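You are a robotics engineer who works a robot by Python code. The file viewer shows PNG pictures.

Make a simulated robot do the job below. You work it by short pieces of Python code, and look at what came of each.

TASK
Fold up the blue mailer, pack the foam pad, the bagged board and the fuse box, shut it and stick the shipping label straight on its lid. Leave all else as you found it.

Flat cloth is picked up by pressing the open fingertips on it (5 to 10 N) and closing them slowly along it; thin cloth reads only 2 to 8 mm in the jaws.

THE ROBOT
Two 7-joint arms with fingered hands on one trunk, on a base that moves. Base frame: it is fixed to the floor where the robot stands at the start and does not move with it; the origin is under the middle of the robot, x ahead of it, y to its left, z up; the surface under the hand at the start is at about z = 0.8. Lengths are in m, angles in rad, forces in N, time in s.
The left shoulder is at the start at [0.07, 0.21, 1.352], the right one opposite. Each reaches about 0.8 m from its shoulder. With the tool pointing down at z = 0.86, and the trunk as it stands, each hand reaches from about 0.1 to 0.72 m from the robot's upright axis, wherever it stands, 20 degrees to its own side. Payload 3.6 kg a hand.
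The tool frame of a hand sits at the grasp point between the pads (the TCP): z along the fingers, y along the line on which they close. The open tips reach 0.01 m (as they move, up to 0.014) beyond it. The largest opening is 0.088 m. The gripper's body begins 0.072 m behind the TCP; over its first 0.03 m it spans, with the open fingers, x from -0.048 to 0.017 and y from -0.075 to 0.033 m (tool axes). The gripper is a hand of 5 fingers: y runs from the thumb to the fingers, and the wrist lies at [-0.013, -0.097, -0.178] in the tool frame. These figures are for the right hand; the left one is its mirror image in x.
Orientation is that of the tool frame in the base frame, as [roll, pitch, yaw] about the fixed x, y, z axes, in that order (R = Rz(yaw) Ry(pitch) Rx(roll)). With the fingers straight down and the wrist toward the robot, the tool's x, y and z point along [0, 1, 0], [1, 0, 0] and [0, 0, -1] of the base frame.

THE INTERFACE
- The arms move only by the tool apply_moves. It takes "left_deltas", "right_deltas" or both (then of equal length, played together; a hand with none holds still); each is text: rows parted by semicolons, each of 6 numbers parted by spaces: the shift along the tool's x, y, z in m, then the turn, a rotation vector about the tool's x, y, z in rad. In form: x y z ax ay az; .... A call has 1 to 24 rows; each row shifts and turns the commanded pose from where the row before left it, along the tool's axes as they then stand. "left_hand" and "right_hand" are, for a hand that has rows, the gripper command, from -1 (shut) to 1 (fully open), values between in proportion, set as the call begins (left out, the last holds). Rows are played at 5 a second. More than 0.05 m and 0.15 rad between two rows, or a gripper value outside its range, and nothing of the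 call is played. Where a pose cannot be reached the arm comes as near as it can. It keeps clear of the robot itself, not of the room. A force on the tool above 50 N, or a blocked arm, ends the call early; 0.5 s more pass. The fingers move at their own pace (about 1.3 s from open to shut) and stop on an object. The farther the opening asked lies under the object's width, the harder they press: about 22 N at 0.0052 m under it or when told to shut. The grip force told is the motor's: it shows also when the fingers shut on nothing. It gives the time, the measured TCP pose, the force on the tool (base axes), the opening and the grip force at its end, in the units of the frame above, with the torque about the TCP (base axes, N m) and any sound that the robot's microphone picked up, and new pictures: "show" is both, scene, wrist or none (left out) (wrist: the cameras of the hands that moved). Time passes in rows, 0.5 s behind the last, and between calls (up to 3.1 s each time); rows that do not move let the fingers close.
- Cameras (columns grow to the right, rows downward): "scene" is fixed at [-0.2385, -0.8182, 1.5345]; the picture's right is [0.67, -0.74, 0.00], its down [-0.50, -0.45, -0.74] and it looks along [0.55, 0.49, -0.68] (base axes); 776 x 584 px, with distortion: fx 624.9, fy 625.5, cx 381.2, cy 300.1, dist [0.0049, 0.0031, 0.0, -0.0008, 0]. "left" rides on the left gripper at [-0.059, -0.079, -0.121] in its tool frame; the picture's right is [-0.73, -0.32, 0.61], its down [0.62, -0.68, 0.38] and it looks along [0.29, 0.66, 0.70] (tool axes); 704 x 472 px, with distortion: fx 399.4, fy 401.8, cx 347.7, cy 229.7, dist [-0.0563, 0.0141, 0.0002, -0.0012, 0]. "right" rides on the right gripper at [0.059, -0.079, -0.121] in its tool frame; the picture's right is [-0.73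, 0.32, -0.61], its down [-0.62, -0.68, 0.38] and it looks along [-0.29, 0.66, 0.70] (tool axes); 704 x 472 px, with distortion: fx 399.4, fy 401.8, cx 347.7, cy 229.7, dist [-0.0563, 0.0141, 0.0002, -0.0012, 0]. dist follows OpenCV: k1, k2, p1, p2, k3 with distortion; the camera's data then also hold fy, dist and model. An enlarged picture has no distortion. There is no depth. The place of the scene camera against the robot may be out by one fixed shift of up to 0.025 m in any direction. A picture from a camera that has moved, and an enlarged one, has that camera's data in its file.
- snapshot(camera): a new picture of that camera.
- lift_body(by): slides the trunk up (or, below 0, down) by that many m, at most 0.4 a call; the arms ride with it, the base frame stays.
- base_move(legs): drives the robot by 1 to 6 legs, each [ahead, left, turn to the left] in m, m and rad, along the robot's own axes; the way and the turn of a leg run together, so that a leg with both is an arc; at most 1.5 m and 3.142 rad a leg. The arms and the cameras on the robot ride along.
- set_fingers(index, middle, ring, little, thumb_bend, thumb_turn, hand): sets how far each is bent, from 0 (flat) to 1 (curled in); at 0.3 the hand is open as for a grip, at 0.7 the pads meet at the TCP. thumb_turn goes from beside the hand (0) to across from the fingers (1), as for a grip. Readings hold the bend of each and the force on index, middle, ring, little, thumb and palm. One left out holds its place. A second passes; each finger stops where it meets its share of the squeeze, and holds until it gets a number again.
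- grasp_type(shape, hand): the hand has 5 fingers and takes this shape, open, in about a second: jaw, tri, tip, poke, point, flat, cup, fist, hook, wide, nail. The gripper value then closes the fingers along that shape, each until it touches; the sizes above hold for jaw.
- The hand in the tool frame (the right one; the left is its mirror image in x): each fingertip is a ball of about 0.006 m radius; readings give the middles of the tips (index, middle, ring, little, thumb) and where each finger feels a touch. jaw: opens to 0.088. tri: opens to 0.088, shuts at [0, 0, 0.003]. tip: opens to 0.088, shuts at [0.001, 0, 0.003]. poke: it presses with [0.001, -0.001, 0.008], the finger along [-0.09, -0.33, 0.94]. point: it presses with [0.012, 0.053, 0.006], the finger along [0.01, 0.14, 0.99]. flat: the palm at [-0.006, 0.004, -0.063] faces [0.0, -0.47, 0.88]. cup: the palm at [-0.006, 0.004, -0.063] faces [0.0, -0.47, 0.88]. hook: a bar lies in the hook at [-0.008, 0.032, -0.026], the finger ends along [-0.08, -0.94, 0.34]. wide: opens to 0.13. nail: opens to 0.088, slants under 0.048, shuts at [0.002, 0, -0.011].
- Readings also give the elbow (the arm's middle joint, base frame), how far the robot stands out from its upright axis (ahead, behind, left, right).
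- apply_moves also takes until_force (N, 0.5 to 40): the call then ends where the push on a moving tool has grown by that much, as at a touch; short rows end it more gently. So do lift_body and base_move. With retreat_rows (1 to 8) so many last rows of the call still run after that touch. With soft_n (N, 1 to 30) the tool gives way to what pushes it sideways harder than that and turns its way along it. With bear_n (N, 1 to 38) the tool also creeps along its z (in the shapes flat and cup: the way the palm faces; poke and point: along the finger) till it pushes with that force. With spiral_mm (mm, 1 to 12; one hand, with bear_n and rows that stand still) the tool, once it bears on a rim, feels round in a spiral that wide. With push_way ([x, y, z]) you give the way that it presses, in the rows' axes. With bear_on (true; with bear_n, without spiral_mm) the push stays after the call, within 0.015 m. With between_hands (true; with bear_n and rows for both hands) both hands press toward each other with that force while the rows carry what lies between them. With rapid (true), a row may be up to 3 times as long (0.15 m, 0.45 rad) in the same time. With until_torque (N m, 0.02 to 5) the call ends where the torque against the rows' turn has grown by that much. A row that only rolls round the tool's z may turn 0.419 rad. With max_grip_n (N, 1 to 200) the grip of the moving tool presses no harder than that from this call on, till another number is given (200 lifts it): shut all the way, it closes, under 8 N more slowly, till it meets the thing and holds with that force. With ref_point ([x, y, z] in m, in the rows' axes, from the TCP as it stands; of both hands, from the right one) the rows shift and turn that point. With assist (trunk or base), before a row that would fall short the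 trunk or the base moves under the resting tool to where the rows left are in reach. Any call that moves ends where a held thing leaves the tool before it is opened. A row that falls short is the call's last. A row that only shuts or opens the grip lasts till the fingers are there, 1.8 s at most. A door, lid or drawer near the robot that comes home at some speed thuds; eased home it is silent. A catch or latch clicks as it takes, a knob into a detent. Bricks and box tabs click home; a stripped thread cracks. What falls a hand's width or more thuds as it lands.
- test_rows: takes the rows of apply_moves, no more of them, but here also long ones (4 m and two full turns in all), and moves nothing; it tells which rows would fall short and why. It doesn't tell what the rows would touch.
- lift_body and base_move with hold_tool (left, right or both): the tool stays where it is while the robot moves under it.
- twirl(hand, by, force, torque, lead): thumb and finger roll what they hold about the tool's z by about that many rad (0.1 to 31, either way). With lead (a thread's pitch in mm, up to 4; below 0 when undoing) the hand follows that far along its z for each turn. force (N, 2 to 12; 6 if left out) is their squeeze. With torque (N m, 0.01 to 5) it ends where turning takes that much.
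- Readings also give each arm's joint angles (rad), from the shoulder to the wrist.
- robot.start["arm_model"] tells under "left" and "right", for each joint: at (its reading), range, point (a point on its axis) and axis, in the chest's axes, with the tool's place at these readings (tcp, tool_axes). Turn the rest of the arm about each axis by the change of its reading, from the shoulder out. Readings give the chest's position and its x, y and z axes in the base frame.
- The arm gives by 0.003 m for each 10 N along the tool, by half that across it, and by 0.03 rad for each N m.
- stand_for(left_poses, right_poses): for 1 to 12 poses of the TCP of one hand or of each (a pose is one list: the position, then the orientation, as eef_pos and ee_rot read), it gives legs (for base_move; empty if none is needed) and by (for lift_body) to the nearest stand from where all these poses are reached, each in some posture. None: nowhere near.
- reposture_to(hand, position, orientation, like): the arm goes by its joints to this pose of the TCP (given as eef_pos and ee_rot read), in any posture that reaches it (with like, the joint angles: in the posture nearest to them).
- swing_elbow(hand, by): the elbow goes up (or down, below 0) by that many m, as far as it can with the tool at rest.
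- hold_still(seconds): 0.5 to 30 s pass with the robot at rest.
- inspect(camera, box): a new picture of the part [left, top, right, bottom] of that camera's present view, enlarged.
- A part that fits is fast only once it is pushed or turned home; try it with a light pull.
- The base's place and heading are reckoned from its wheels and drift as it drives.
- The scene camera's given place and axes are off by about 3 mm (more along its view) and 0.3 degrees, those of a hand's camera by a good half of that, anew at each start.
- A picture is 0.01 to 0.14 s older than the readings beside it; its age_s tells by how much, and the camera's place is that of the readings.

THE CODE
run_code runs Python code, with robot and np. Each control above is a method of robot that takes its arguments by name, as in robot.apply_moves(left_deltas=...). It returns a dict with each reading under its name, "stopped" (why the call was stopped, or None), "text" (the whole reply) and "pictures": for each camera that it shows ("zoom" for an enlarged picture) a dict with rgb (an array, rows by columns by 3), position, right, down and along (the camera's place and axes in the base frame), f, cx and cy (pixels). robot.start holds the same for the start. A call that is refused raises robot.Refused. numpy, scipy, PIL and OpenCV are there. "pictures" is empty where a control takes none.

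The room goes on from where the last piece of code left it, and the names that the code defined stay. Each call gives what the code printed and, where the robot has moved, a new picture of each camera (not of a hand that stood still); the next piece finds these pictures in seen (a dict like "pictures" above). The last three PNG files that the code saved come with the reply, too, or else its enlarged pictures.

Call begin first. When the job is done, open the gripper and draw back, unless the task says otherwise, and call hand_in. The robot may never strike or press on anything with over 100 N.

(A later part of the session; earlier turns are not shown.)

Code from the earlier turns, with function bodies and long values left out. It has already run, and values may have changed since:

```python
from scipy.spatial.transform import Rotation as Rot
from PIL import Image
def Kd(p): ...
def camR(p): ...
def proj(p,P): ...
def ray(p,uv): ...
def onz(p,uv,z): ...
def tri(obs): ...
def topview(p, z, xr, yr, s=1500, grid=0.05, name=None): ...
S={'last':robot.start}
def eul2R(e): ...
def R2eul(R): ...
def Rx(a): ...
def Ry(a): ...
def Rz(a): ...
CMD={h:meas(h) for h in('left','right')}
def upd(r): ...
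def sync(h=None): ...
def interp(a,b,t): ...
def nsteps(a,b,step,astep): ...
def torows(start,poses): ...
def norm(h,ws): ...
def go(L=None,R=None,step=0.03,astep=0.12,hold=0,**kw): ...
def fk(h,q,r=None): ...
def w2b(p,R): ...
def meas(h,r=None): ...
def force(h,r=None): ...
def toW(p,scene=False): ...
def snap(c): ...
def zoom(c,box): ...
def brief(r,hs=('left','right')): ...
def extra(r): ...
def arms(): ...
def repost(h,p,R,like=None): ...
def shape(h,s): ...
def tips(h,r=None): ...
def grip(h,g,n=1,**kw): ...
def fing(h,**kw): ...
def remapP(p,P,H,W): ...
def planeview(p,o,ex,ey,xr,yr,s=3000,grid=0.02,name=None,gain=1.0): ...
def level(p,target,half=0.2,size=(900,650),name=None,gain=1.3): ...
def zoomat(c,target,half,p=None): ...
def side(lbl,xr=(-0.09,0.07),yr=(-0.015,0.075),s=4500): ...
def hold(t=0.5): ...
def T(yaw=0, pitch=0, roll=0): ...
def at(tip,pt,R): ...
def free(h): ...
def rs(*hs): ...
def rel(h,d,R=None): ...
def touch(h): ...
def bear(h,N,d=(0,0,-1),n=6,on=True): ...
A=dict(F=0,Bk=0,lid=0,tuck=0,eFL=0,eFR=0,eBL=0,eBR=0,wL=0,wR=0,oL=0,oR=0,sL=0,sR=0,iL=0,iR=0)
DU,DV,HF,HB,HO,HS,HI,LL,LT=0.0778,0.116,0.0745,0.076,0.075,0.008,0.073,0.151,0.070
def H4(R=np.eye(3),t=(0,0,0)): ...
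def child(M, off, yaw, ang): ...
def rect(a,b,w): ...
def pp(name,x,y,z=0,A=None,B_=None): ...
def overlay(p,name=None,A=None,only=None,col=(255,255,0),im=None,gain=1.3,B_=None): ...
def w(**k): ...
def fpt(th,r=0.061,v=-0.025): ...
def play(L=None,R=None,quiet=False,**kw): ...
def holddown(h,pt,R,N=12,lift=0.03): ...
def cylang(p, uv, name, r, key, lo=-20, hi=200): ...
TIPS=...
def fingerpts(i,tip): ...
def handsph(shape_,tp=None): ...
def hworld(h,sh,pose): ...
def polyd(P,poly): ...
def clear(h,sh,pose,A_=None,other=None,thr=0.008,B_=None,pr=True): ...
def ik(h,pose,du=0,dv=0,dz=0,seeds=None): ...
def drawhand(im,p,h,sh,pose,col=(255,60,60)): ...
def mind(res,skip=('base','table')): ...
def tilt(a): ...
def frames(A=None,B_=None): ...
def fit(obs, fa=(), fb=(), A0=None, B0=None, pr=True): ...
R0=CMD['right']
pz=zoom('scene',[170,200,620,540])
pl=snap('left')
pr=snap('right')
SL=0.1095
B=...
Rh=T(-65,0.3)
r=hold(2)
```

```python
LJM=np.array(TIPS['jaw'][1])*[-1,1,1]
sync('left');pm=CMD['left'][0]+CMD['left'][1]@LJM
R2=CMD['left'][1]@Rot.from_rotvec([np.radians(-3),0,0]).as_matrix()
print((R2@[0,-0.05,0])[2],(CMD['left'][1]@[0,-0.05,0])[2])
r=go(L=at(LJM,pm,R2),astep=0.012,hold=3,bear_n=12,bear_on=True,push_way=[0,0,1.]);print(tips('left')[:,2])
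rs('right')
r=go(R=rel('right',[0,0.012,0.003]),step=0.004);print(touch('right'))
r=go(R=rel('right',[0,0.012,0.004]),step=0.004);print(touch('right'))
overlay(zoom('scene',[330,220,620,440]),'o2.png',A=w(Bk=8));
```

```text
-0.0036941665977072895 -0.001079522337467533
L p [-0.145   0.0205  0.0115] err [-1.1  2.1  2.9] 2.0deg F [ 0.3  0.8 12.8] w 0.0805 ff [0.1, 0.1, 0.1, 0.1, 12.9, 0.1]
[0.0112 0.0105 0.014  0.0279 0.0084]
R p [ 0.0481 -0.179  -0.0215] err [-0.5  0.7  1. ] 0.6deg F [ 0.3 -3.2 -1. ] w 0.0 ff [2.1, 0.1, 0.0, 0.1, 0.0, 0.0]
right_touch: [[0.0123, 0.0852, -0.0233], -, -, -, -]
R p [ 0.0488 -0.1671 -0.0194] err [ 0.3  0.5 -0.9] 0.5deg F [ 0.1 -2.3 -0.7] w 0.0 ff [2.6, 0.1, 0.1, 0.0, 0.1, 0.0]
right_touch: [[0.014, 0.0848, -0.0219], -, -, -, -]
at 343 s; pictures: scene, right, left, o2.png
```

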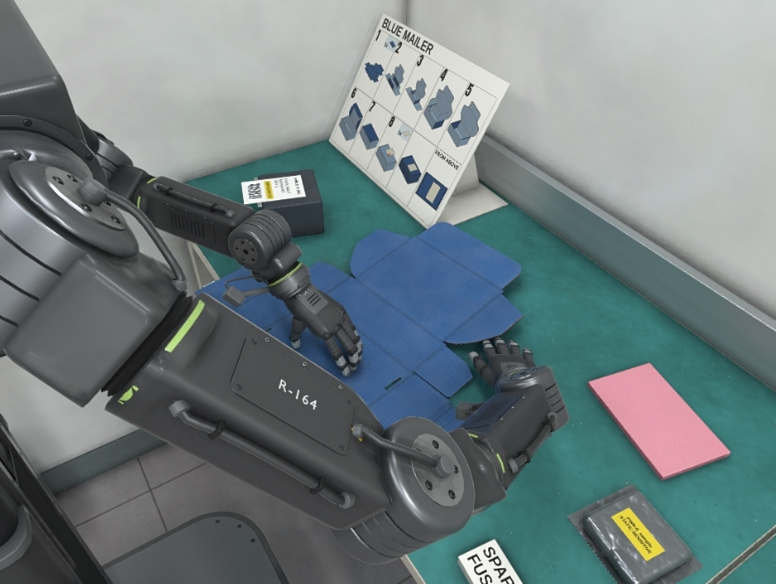

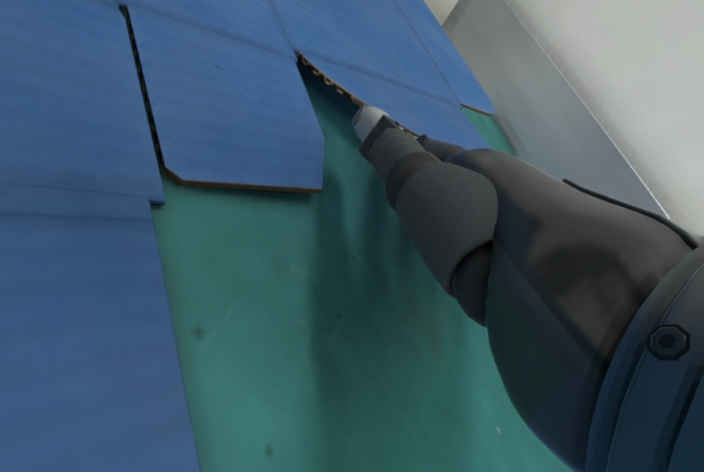

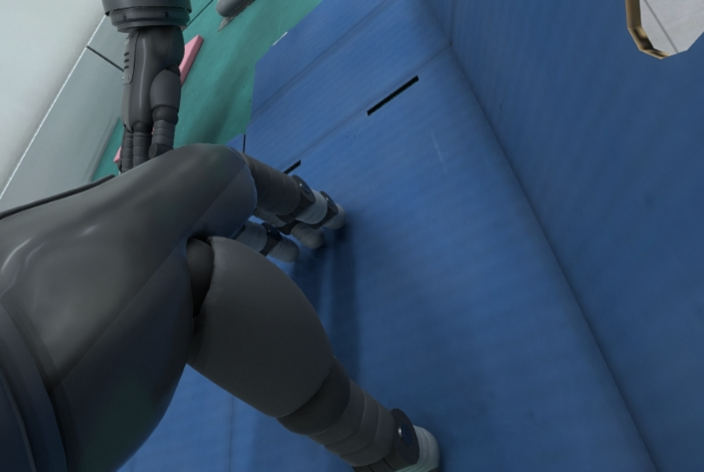

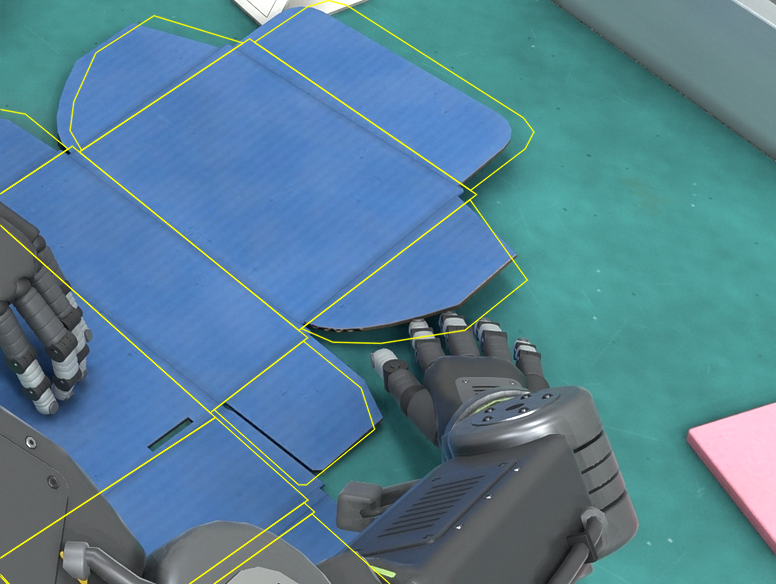

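```python
sync('left');pm=CMD['left'][0]
R2=CMD['left'][1]@Rot.from_rotvec([np.radians(0.6),0,0]).as_matrix()
r=go(L=(pm,R2),astep=0.006,hold=3,bear_n=16,bear_on=True,push_way=[0,0,1.]);print(tips('left')[:,2])
for i in range(4):
    r=go(R=rel('right',[-0.002-0.0015*i,0.001,0.012]),step=0.004);print(touch('right'),r['left_finger forces'])
overlay(zoom('scene',[330,180,620,440]),'o2.png',A=w(Bk=20));
```

```text
L p [-0.1437  0.0199  0.0098] err [ 0.1  0.2 -0.2] 0.3deg F [ 1.4  3.9 16.3] w 0.0798 ff [0.1, 4.8, 0.1, 0.0, 12.1, 0.0]
[0.0092 0.0085 0.012  0.026  0.0072]
R p [ 0.0468 -0.1656 -0.0058] err [0.2 1.  0.7] 0.5deg F [-0.3 -1.9 -2. ] w 0.0805 ff [3.0, 0.1, 0.1, 0.0, 0.1, 0.0]
right_touch: [[0.0122, 0.086, -0.0202], -, -, -, -] [0.0, 4.5, 0.1, 0.0, 10.3, 0.0]
R p [ 0.0436 -0.1647  0.0048] err [ 0.5  0.9 -0.7] 0.5deg F [ 0.4 -1.9 -2.9] w 0.0805 ff [2.9, 0.1, 0.1, 0.0, 0.0, 0.1]
right_touch: [[0.0133, 0.0871, -0.0208], -, -, -, -] [0.0, 3.6, 0.0, 0.0, 12.6, 0.0]
R p [ 0.0377 -0.1639  0.0163] err [-0.4  0.7 -1.2] 0.5deg F [ 0.1 -0.8 -1.7] w 0.0 ff [0.0, 2.0, 0.0, 0.0, 0.0, 0.1]
right_touch: [-, [-0.0057, 0.0947, -0.0146], -, -, -] [0.0, 4.1, 0.1, 0.1, 12.5, 0.0]
R p [ 0.0306 -0.1626  0.0297] err [-1.   1.   0.2] 0.6deg F [ 0.3 -0.  -0.1] w 0.0 ff [0.0, 0.0, 0.0, 0.0, 0.0, 0.1]
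None [0.0, 3.0, 0.0, 0.1, 13.1, 0.0]
at 355 s; pictures: scene, right, o2.png
```

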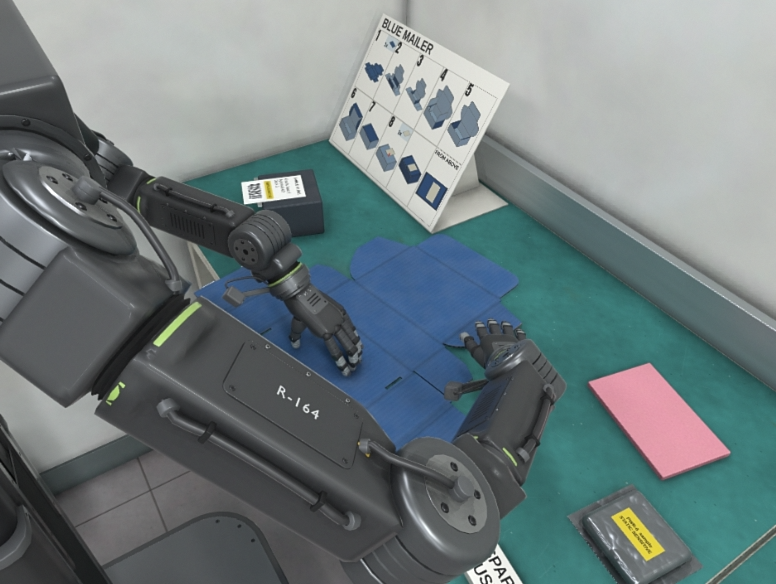

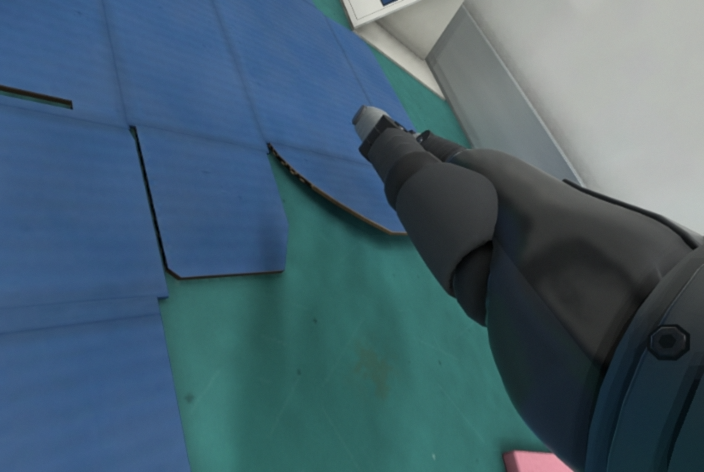

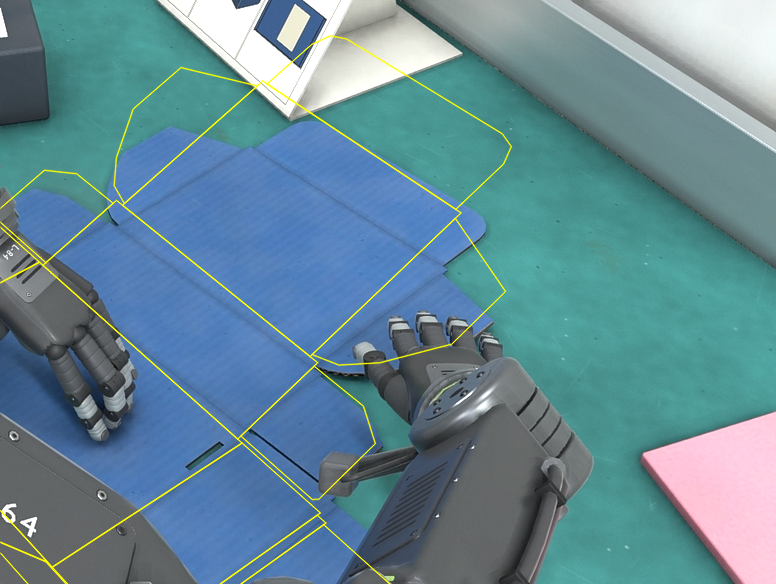

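```python
sync()
r=go(L=rel('left',[0,0,0.11]),R=rel('right',[-0.03,-0.08,0.10]));rs()
r=go(L=([-0.26,0.06,0.14],T(0,22)),R=([-0.04,-0.24,0.13],T(60,15)));rs()
def thook(h):
    shape(h,'nail');grip(h,-0.1,8,quiet=True);fing(h,index=1.0);r=hold(1.5);print(r[h+'_fingertips'][4]);rs(h)
thook('right')
A['Bk']=0;B['yaw']=11
pl=snap('left');pr=snap('right')
a=topview(pl,0.003,(-0.25,0.25),(-0.25,0.25),s=1500);b=topview(pr,0.003,(-0.25,0.25),(-0.25,0.25),s=1500)
Image.fromarray(np.hstack([a,b])).save('top.png')
```

```text
L p [-0.1435  0.0205  0.1146] err [ 0.3  0.9 -5.2] 0.7deg F [ 0.5 -0.4  0.6] w 0.088 ff [0.1, 0.1, 0.0, 0.0, 0.0, 0.0]
R p [ 0.0021 -0.2427  0.1283] err [ 1.5 -0.  -1.4] 0.0deg F [ 0.1 -1.1  0.3] w 0.0 ff [0.0, 0.0, 0.1, 0.0, 0.0, 0.0]
L p [-0.2607  0.06    0.141 ] err [-0.7  0.   1. ] 0.3deg F [-1.1 -0.4  0.4] w 0.088 ff [0.0, 0.0, 0.1, 0.0, 0.0, 0.0]
R p [-0.0411 -0.2417  0.1301] err [-1.1 -1.7  0.1] 0.2deg F [-0.4  0.8  0.3] w 0.0 ff [0.0, 0.0, 0.0, 0.0, 0.0, 0.0]
[-0.0004, -0.027, -0.0112]
at 369 s; pictures: scene, right, left, top.png
```

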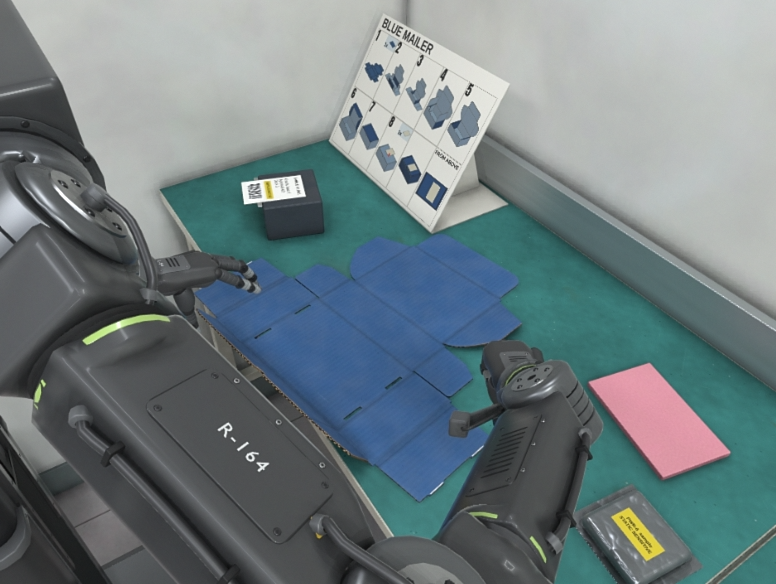

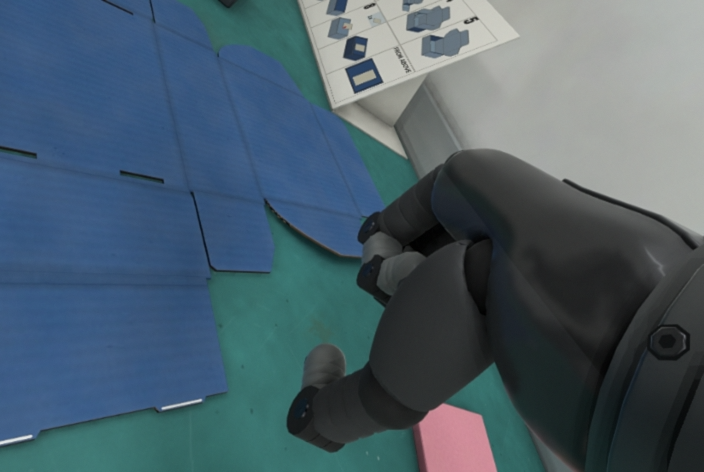

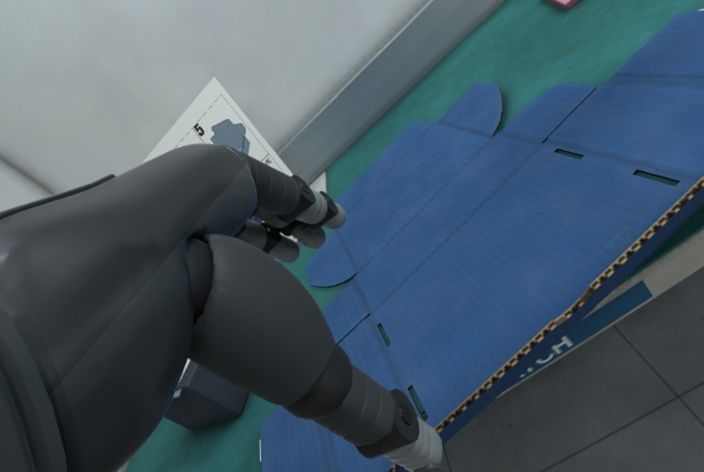

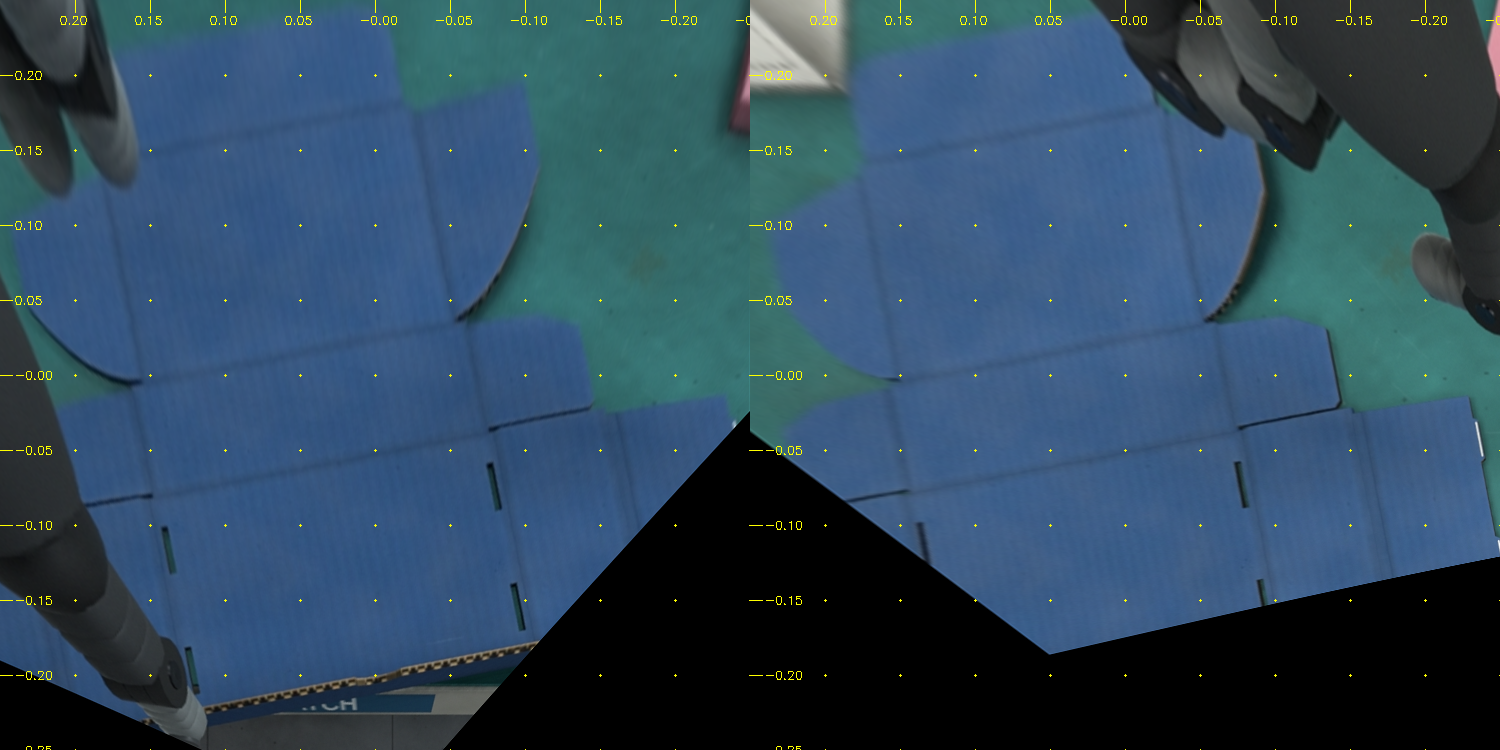

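```python
def tv(px,py,half): return (0.25-py/1500,0.25-(px-750*half)/1500)
pts=[((0.041,SL),tv(169,550,0)),((-0.041,SL),tv(193,670,0)),((0.041,-SL),tv(494,486,0)),((-0.041,-SL),tv(518,606,0)),((0.041,-SL),tv(1242,485,1))]
def rigid(pts):
    a=np.array([p[0] for p in pts]);b=np.array([p[1] for p in pts]);a0=a.mean(0);b0=b.mean(0)
    za=(a-a0)@[1,1j];zb=(b-b0)@[1,1j];th=np.angle((zb*za.conj()).sum());c=b0-(Rz(np.degrees(th))[:2,:2]@a0)
    return dict(u=c[0],v=c[1],yaw=np.degrees(th),z=0.003)
B=rigid(pts);print(B);A['wR']=11
overlay(pl,'o1.png')
Rp=T(B['yaw'],27);P=pp('F',0.052,-0.035,-0.0015)
r=go(L=(P-0.06*Rp[:,2],Rp),left_hand=0.0);rs('left')
r=go(L=(P,Rp),step=0.01,until_force=4)
r=grip('left',-1,6,max_grip_n=16);print(r['left_finger forces'])
M0=frames()['base'];G=np.linalg.inv(M0)@H4(CMD['left'][1],CMD['left'][0])
def carry(u,v,yaw,a):
    M=H4(Rz(yaw),[u,v,0.003]);pv=np.array([0.375,0,0]);X=M@H4(Ry(a),pv-Ry(a)@pv)@G
    return (X[:3,3],X[:3,:3])
r=go(L=[carry(B['u'],B['v'],B['yaw'],2),carry(-0.142,0.02,-3,2)],step=0.008,astep=0.02)
overlay(snap('scene'),'o2.png',B_=dict(u=-0.142,v=0.02,yaw=-3,z=0.015,tilt=2));arms()
```

```text
{'u': np.float64(-0.13523855248151703), 'v': np.float64(0.02108546156656097), 'yaw': np.float64(11.22205244594559), 'z': 0.003}
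L p [-0.2755  0.0302  0.0979] err [-1.4  1.  -1.4] 0.3deg F [ 0.3  0.3 -0.4] w 0.036 ff [0.1, 0.0, 0.0, 0.0, 0.1, 0.0]
L p [-0.2463  0.0334  0.0459] err [ 1.1 -1.1  0.1] 0.3deg F [-0.4  0.6 -0.5] w 0.0435 ff [0.1, 0.0, 0.0, 0.0, 0.0, 0.0]
L p [-0.2463  0.0332  0.0458] err [ 1.1 -1.3  0. ] 0.2deg F [-0.7 -1.2 -0.4] w 0.0 ff [8.9, 2.7, 1.7, 2.0, 15.7, 0.0]
[8.9, 2.7, 1.7, 2.0, 15.7, 0.0]
L p [-0.2438  0.0615  0.063 ] err [1.8 1.  0.4] 0.3deg F [-0.2 -0.3 -1.2] w 0.0 ff [11.7, 2.2, 0.4, 0.1, 14.4, 0.0]
left q [-0.583, 0.415, -0.862, 2.182, -1.21, -0.942, 1.269] elbowW [-0.575   0.3154  0.2324]
right q [0.569, 1.204, -1.014, 1.784, 1.963, -0.56, -1.045] elbowW [-0.3479 -0.4858  0.3782]
chestW [-0.501   0.0016  0.4826] base [-0.176, -0.2437, -0.275]
at 380 s; pictures: scene, left, o1.png, o2.png
```

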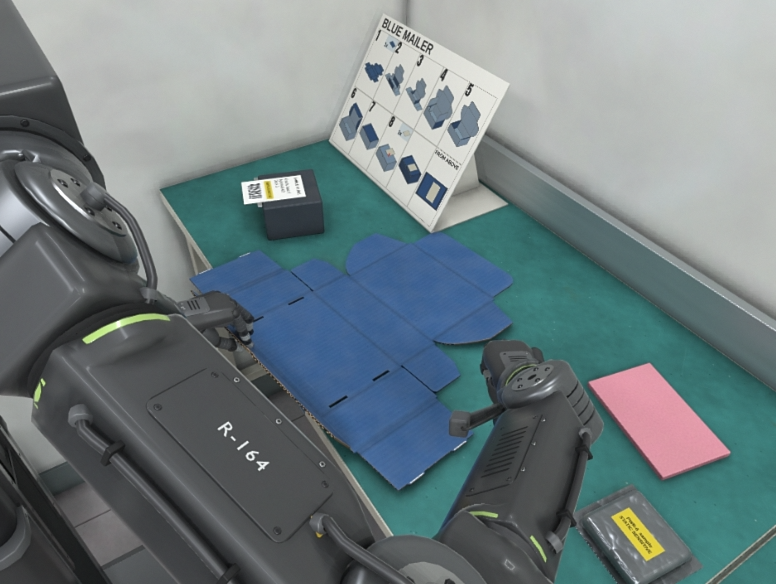

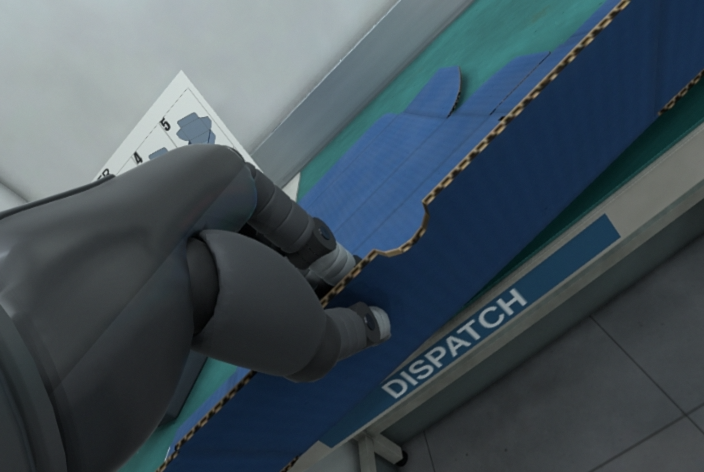

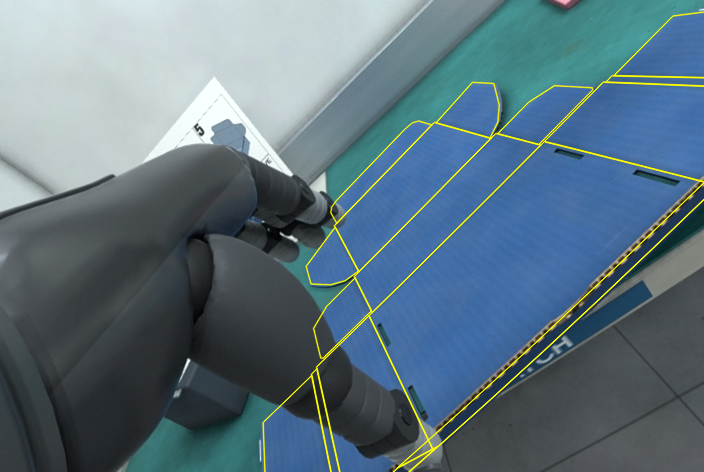

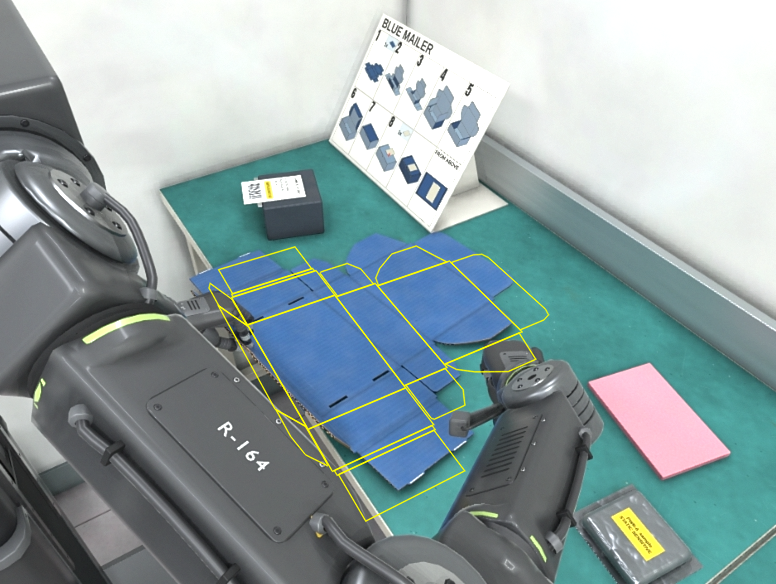

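```python
p0=CMD['left'][0]
r=go(L=[(p0,T(7,25)),(p0+[0.007,0,0.05],T(7,19))],step=0.008,astep=0.03)
pr=snap('right');ps=snap('scene');pz=zoom('scene',[330,220,560,400])
Image.fromarray(pr['rgb']).save('o1.png')
Image.fromarray(pz['rgb']).save('o2.png')
```

```text
L p [-0.2371  0.0608  0.113 ] err [1.6 0.3 0.4] 0.4deg F [-0.4  0.4 -0.4] w 0.0 ff [10.0, 2.6, 2.5, 0.1, 15.3, 0.0]
at 384 s; pictures: scene, left, o1.png, o2.png
```

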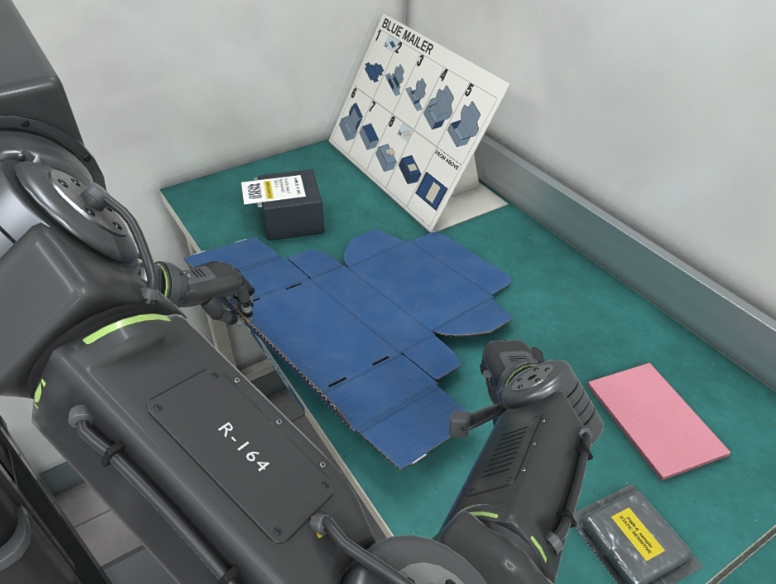

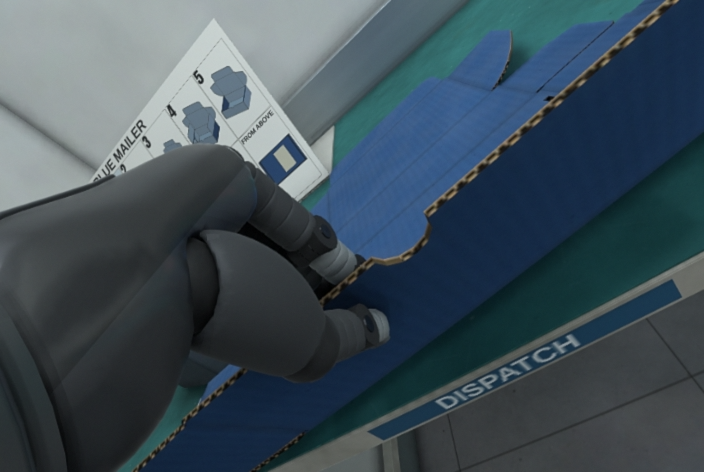

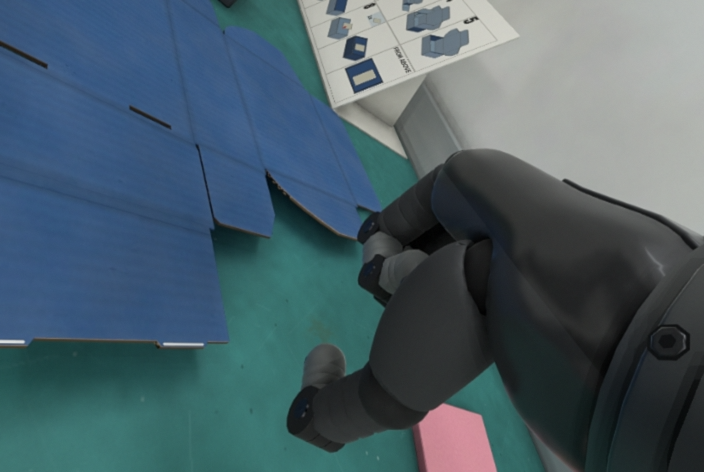

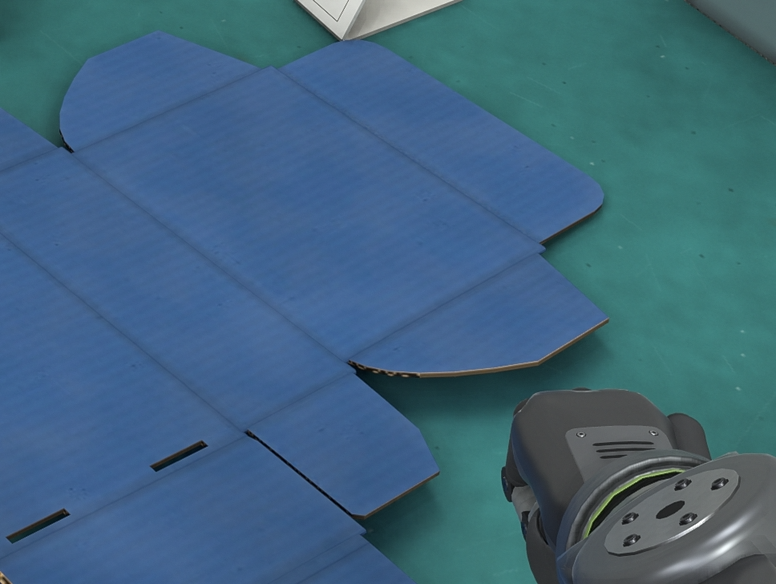

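```python
obs=[(pz,'wR',(0.067,0.068),(540,362)),(pz,'wR',(0.067,0.121),(608,320)),(pz,'lid',(0,-0.104),(349,360)),(pz,'lid',(LL,-0.104),(545,248)),(pz,'base',(0.041,-SL),(178,455)),(pz,'base',(-0.041,-SL),(38,526)),(pz,'eBR',(0.072,0.058),(439,471)),(pz,'lid',(0,0.104),(72,151)),(pz,'lid',(LL,0.104),(276,68)),
 (pr,'wR',(0.067,0.068),(341,235)),(pr,'lid',(0,-0.104),(266,169)),(pr,'eBR',(0.072,0.058),(271,236)),(pr,'base',(0.041,-SL),(150,116)),(pr,'base',(-0.041,-SL),(21,54))]
AT,BT=fit(obs,('Bk','lid','wR'),('u','v','z','yaw','tilt'),A0=w(Bk=3),B0=dict(u=-0.135,v=0.045,z=0.065,yaw=8,tilt=10))
Wp=pp('wR',0.067,0.085,0,AT,BT);print(Wp)
TH=np.array(S['last']['right_fingertips'][4])
Rt=T(72,20)
ey=frames(AT,BT)['wR'][:3,0];ey=ey*[1,1,0];ey/=np.linalg.norm(ey)
tgt=Wp-0.017*ey;tgt[2]=max(Wp[2]-0.003-0.006-0.007,0.009);print(tgt)
print(ik('right',at(TH,tgt,Rt)),ik('right',at(TH,tgt+0.035*ey,Rt)))
clear('right','thook',at(TH,tgt,Rt),AT,B_=BT,thr=0.015);
```

```text
{'Bk': np.float64(-1.8), 'lid': np.float64(3.8), 'wR': np.float64(11.8)} {'u': np.float64(-0.1373), 'v': np.float64(0.0481), 'z': np.float64(0.0569), 'yaw': np.float64(8.8355), 'tilt': np.float64(9.2931)} res [ 2. -2.  2. -0. -4. -0. -2.  3.  4. -4.  3. -3.  0. -3.  4. -4. -1. -4. -5.  1. -6.  1. -5.  2. -0.  4. -9.  2.]
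[ 0.122  -0.0829  0.0161]
[ 0.119  -0.0662  0.009 ]
(np.float64(0.141), array([ 0.96,  0.04, -1.36,  0.19,  2.52, -0.78, -1.89]), array([-0.18, -0.19,  0.31])) (np.float64(0.164), array([ 0.95,  0.09, -1.18,  0.2 ,  2.34, -0.82, -1.9 ]), array([-0.18, -0.21,  0.31]))
right thook | wR/thumb2:-7 wR/thumb3:-6 table/thumb2:3 table/thumb3:4 wR/thumb1:10
at 384 s; pictures: none, as the robot has not moved
```

```python
Rt=T(60,20)
Mw=frames(AT,BT)['wR'];tgt=pp('wR',0.044,0.058,-0.012,AT,BT);print(tgt)
ey=np.array([-np.cos(np.radians(62)),-np.sin(np.radians(62)),0])
for q in(tgt,tgt+0.03*ey):
    print(ik('right',at(TH,q,Rt)));clear('right','thook',at(TH,q,Rt),AT,B_=BT,thr=0.012)
B2=dict(u=-0.15,v=0.046,z=0.003,yaw=8.8)
def hookpose(bk,Bx,rollf=0.85):
    e=min(1,bk/35);a=w(Bk=bk,lid=17*e,wR=11+22*e)
    pt=pp('wR',0.046,0.058,-0.009,a,Bx);ax=Rz(Bx['yaw'])@[0,-1,0]
    R=Rot.from_rotvec(ax*np.radians((bk+17*e-7)*rollf)).as_matrix()@T(60,20-12*e)
    return at(TH,pt,R),a
Rh=T(-55,1.0);Lh=([-0.165,0.04,0.011],Rh)
for bk in(7,20,35,50,65,75):
    ps_,a=hookpose(bk,B2);print(bk,ps_[0],ik('right',ps_));clear('right','thook',ps_,a,other=('left','jaw',Lh),B_=B2,thr=0.012)
clear('left','jaw',Lh,a,B_=B2,thr=0.015);
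```

```text
[ 0.0904 -0.0671  0.0036]
(np.float64(0.0), array([ 0.73,  0.17, -0.82,  0.62,  1.81, -0.68, -1.5 ]), array([-0.21, -0.24,  0.27]))
right thook | table/thumb2:-2 table/thumb3:-2 wR/thumb2:1 wR/thumb3:2 wR/thumb1:9 wR/middle2:11 wR/middle3:11
(np.float64(0.0), array([ 0.67,  0.28, -0.81,  0.78,  1.77, -0.68, -1.43]), array([-0.23, -0.27,  0.26]))
right thook | table/thumb2:-2 table/thumb3:-2 wR/middle2:4 wR/middle3:5 wR/ring2:10 wR/ring3:10 wR/index2:10 wR/index3:11
7 [ 0.0946 -0.0455  0.0246] (np.float64(0.0), array([ 0.77,  0.36, -1.12,  0.92,  1.9 , -0.51, -1.28]), array([-0.22, -0.29,  0.28]))
right thook | wR/thumb3:-2 wR/thumb2:1 wR/middle2:9 wR/middle3:9 wR/ring2:10 wR/ring3:10 wR/thumb1:12
20 [ 0.0798 -0.047   0.0679] (np.float64(0.0), array([ 0.62,  0.5 , -1.01,  1.32,  1.45, -0.34, -1.02]), array([-0.26, -0.33,  0.26]))
right thook | wR/thumb3:-2 wR/thumb2:1 wR/ring2:6 wR/ring3:7 wR/middle2:7 wR/middle3:8 wR/little2:9 wR/little3:10 wR/thumb1:11 wR/ring1:12
35 [ 0.0472 -0.0501  0.1081] (np.float64(0.0), array([ 0.91,  0.72, -1.61,  1.64,  2.16,  0.3 , -1.58]), array([-0.24, -0.39,  0.33]))
right thook | wR/thumb3:-1 wR/thumb2:1 wR/ring2:2 wR/ring3:3 wR/little2:4 wR/little3:4 wR/middle2:6 wR/middle3:6 wR/ring1:8 wR/thumb1:9
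50 [ 0.0172 -0.0548  0.1304] (np.float64(0.0), array([ 0.42,  0.72, -1.08,  1.76,  1.73,  0.2 , -1.64]), array([-0.32, -0.39,  0.26]))
right thook | wR/thumb3:-1 wR/thumb2:1 wR/ring2:1 wR/ring3:2 wR/little2:2 wR/little3:3 wR/middle2:5 wR/middle3:5 wR/ring1:6 wR/thumb1:9 wR/little1:10
65 [-0.0173 -0.0601  0.1441] (np.float64(0.0), array([ 0.07,  0.62, -0.75,  1.8 ,  0.52,  0.23, -0.8 ]), array([-0.39, -0.37,  0.22]))
right thook | wR/thumb3:-2 wR/ring2:0 wR/ring3:0 wR/thumb2:0 wR/little2:1 wR/little3:1 wR/middle2:4 wR/middle3:4 wR/ring1:5 wR/little1:8 wR/thumb1:8
75 [-0.0417 -0.0639  0.1481] (np.float64(0.0), array([ 0.06,  0.68, -0.84,  1.79,  0.63,  0.46, -0.99]), array([-0.4 , -0.38,  0.23]))
right thook | wR/thumb3:-2 wR/ring2:-1 wR/ring3:0 wR/little2:0 wR/little3:0 wR/thumb2:0 wR/middle2:3 wR/middle3:4 wR/ring1:4 wR/little1:7 wR/thumb1:8 wR/middle1:11
left jaw | base/thumb3:0 base/middle3:0 base/index3:1 base/ring3:3 table/thumb3:3 table/middle3:3 table/index3:4 table/ring3:6 base/middle2:14 base/index2:15
at 384 s; pictures: none, as the robot has not moved
```

```python
r=go(L=rel('left',[-0.008,0,0.02],T(7,17)),step=0.008)
q=np.array([tgt[0]-0.012,tgt[1],0.0])+0.034*ey
r=go(R=[at(TH,q+[0,0,0.07],Rt)]);rs('right')
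r=go(R=[at(TH,q+[0,0,0.02],Rt)],step=0.01,until_force=3);rs('right')
r=go(R=rel('right',[0,0,-0.0105]),step=0.003,until_force=2);print(tips('right')[4],touch('right'))
p=zoomat('right',tips('right')[4]-0.02*ey,0.07)
```

```text
L p [-0.2456  0.0615  0.1327] err [1.  1.  0.1] 0.4deg F [-1.  -0.7 -0.9] w 0.0 ff [9.5, 2.2, 3.6, 0.0, 15.6, 0.0]
R p [ 0.0779 -0.0728  0.0706] err [ 1.2 -1.2  1.9] 0.1deg F [ 0.2 -0.5 -0.2] w 0.0282 ff [0.1, 0.1, 0.0, 0.0, 0.0, 0.0]
R p [ 0.0765 -0.0695  0.0183] err [-0.2  2.2 -0.4] 0.2deg F [0.1 0.5 0.2] w 0.0282 ff [0.0, 0.0, 0.1, 0.0, 0.0, 0.1]
R p [ 0.0779 -0.0707  0.0076] err [ 1.5 -1.2 -0.2] 0.1deg F [-0.3 -0.6  0.4] w 0.0282 ff [0.0, 0.9, 0.0, 0.0, 0.0, 0.1]
[ 0.0636 -0.0962  0.0088] right_touch: [-, [-0.0062, 0.0018, -0.0197], -, -, -]
at 392 s; pictures: scene, right, left, 379_zoom.png
```

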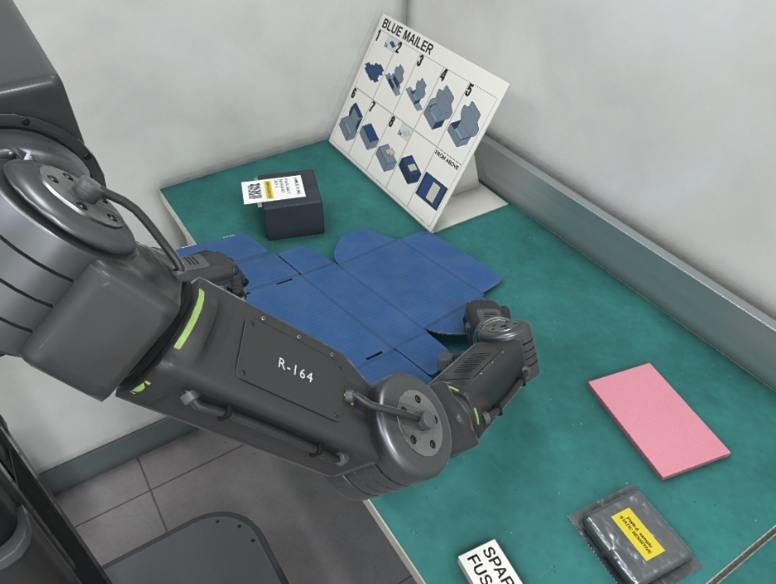

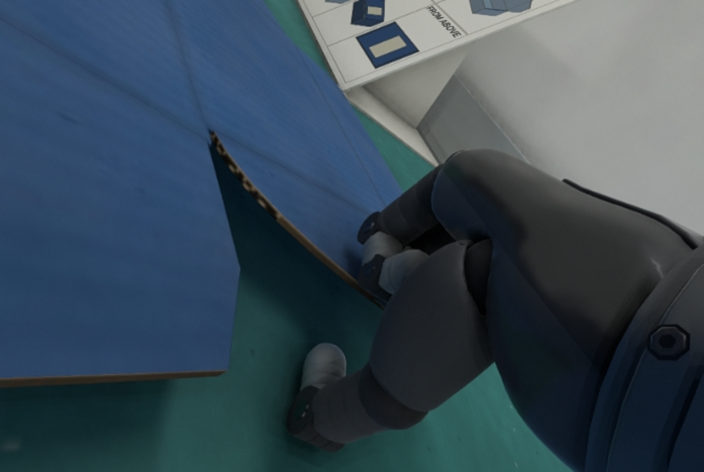

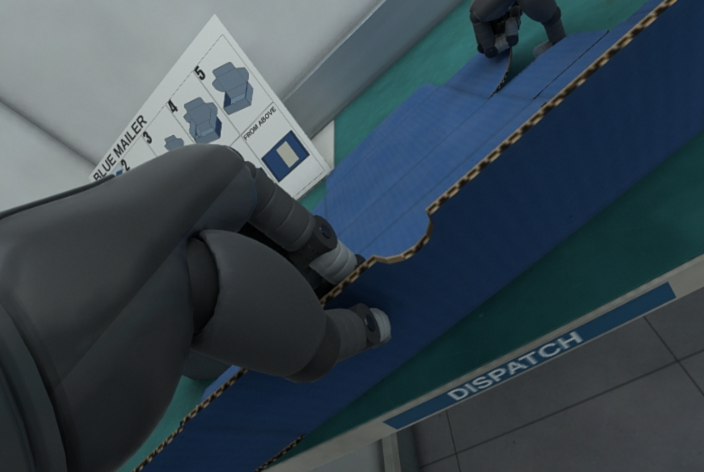

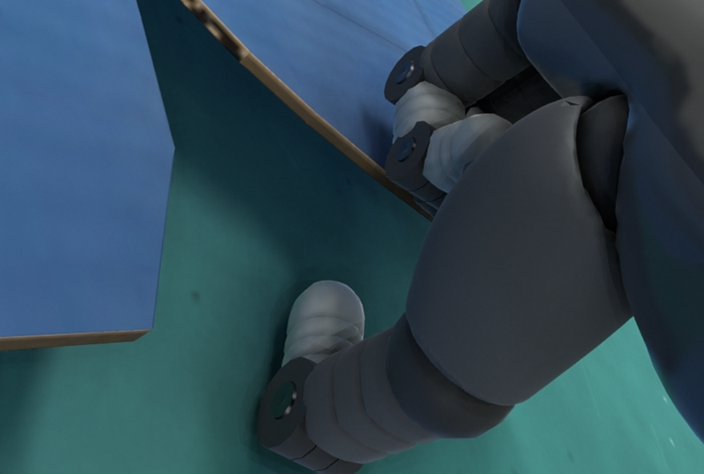

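```python
pr=snap('right')
E=onz(pr,[[277,212],[320,254],[358,285]],0.027);t=tips('right')[4];print(E,t,(E-t)@(-ey))
r=go(R=rel('right',[0,0,0.003]),step=0.003)
r=go(R=rel('right',-0.028*ey),step=0.006,until_force=2.5);print(tips('right')[4],touch('right'))
pr=zoomat('right',tips('right')[4]-0.01*ey,0.07)
```

```text
[[ 0.0353 -0.0577  0.027 ]
 [ 0.0499 -0.0698  0.027 ]
 [ 0.0644 -0.0782  0.027 ]] [ 0.0636 -0.0962  0.0088] [0.0207 0.0169 0.0163]
R p [ 0.0771 -0.0712  0.0099] err [ 0.7 -1.7 -0.9] 0.1deg F [0.1 0.4 1.4] w 0.0282 ff [0.0, 0.1, 0.1, 0.0, 0.0, 0.0]
R p [ 0.0894 -0.0471  0.0101] err [-0.2 -2.3 -0.7] 0.1deg F [-0.2  0.5 -0.2] w 0.0282 ff [0.0, 0.0, 0.0, 0.1, 0.1, 0.0]
[ 0.0752 -0.0726  0.0113] None
at 394 s; pictures: scene, right, 385_zoom.png
```

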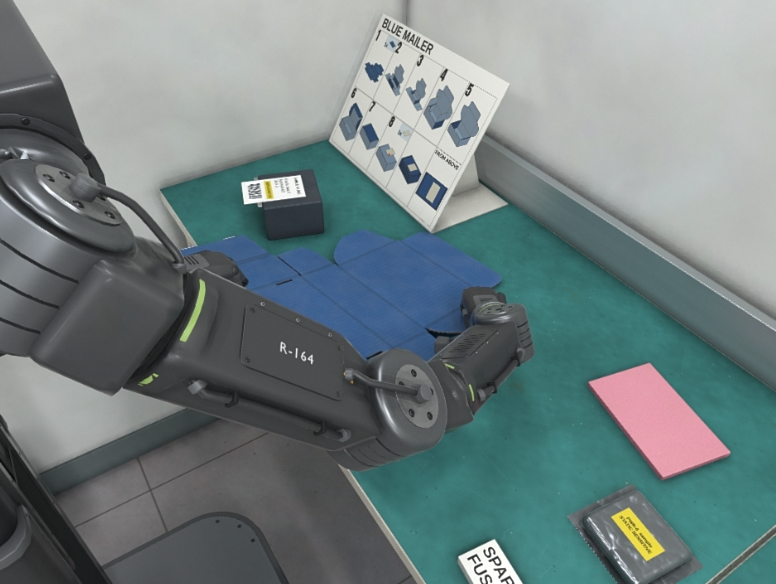

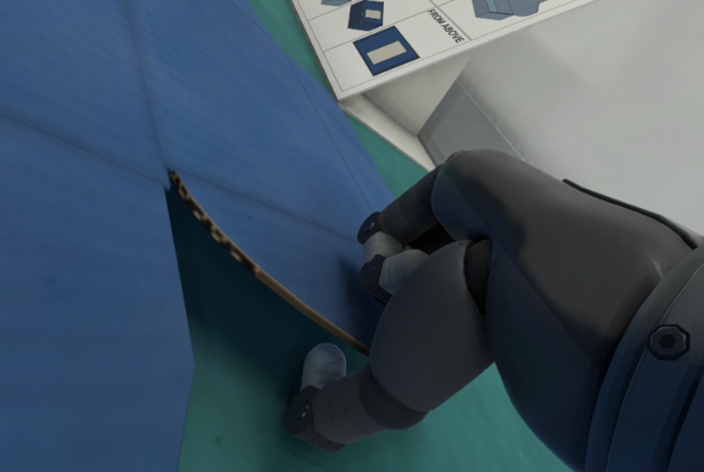

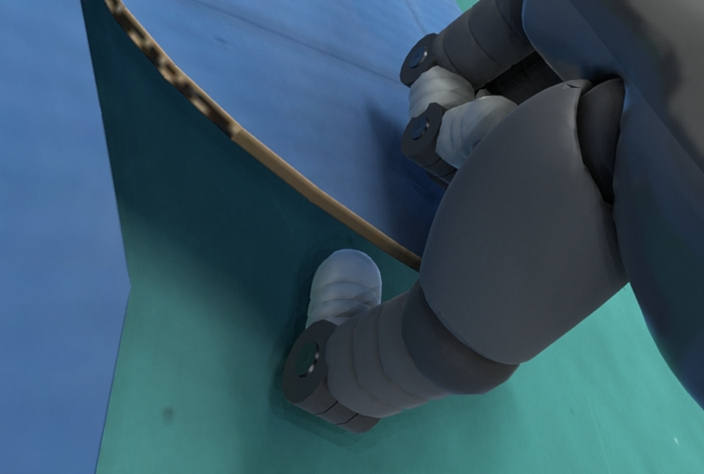

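```python
r=go(R=rel('right',-0.004*ey),step=0.004)
pL=CMD['left'][0].copy();dirb=Rz(8.8)@[1,0,0]
r=go(L=[(pL-0.007*dirb+[0,0,-0.035],T(8,21)),(pL-0.012*dirb+[0,0,-0.065],T(8,25)),(pL-0.0145*dirb+[0,0,-0.084],T(8,27))],step=0.007);print(r['right_finger forces'],touch('right'))
r=go(R=rel('right',[0,0,0.004]),step=0.004)
r=grip('left',0.0,7,max_grip_n=200);rs('left')
r=go(L=(CMD['left'][0]-0.05*CMD['left'][1][:,2],None),step=0.015);rs('left');print(r['right_finger forces'],touch('right'))
pr=zoomat('right',tips('right')[4]-0.01*ey,0.07)
```

```text
R p [ 0.0911 -0.0423  0.0101] err [-0.4 -1.  -0.7] 0.1deg F [-0.2 -0.8 -0.4] w 0.0282 ff [0.1, 0.0, 0.1, 0.0, 0.0, 0.0]
L p [-0.2599  0.0602  0.0511] err [1.1 2.  2.5] 0.2deg F [-1.5 -1.4  1. ] w 0.0 ff [10.0, 1.5, 3.2, 0.1, 14.9, 0.0]
[0.1, 0.0, 0.1, 0.0, 0.4, 0.0] right_touch: [-, -, -, -, [0.0012, -0.0238, -0.0165]]
R p [ 0.0932 -0.0419  0.0154] err [ 1.7 -0.7  0.6] 0.2deg F [-0.6  0.3 -0.5] w 0.0288 ff [0.0, 0.0, 0.0, 0.0, 0.6, 0.0]
L p [-0.2598  0.0608  0.0506] err [1.2 2.5 2. ] 0.3deg F [0.6 0.2 0.6] w 0.0433 ff [0.0, 0.0, 0.0, 0.0, 0.0, 0.0]
L p [-0.2818  0.0563  0.0927] err [ 0.4 -1.5 -2.5] 0.0deg F [-0.5 -0.  -0.2] w 0.0433 ff [0.0, 0.1, 0.0, 0.0, 0.0, 0.0]
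[0.1, 0.0, 0.0, 0.1, 0.4, 0.0] right_touch: [-, -, -, -, [0.0019, -0.024, -0.0161]]
at 404 s; pictures: scene, right, left, 393_zoom.png
```

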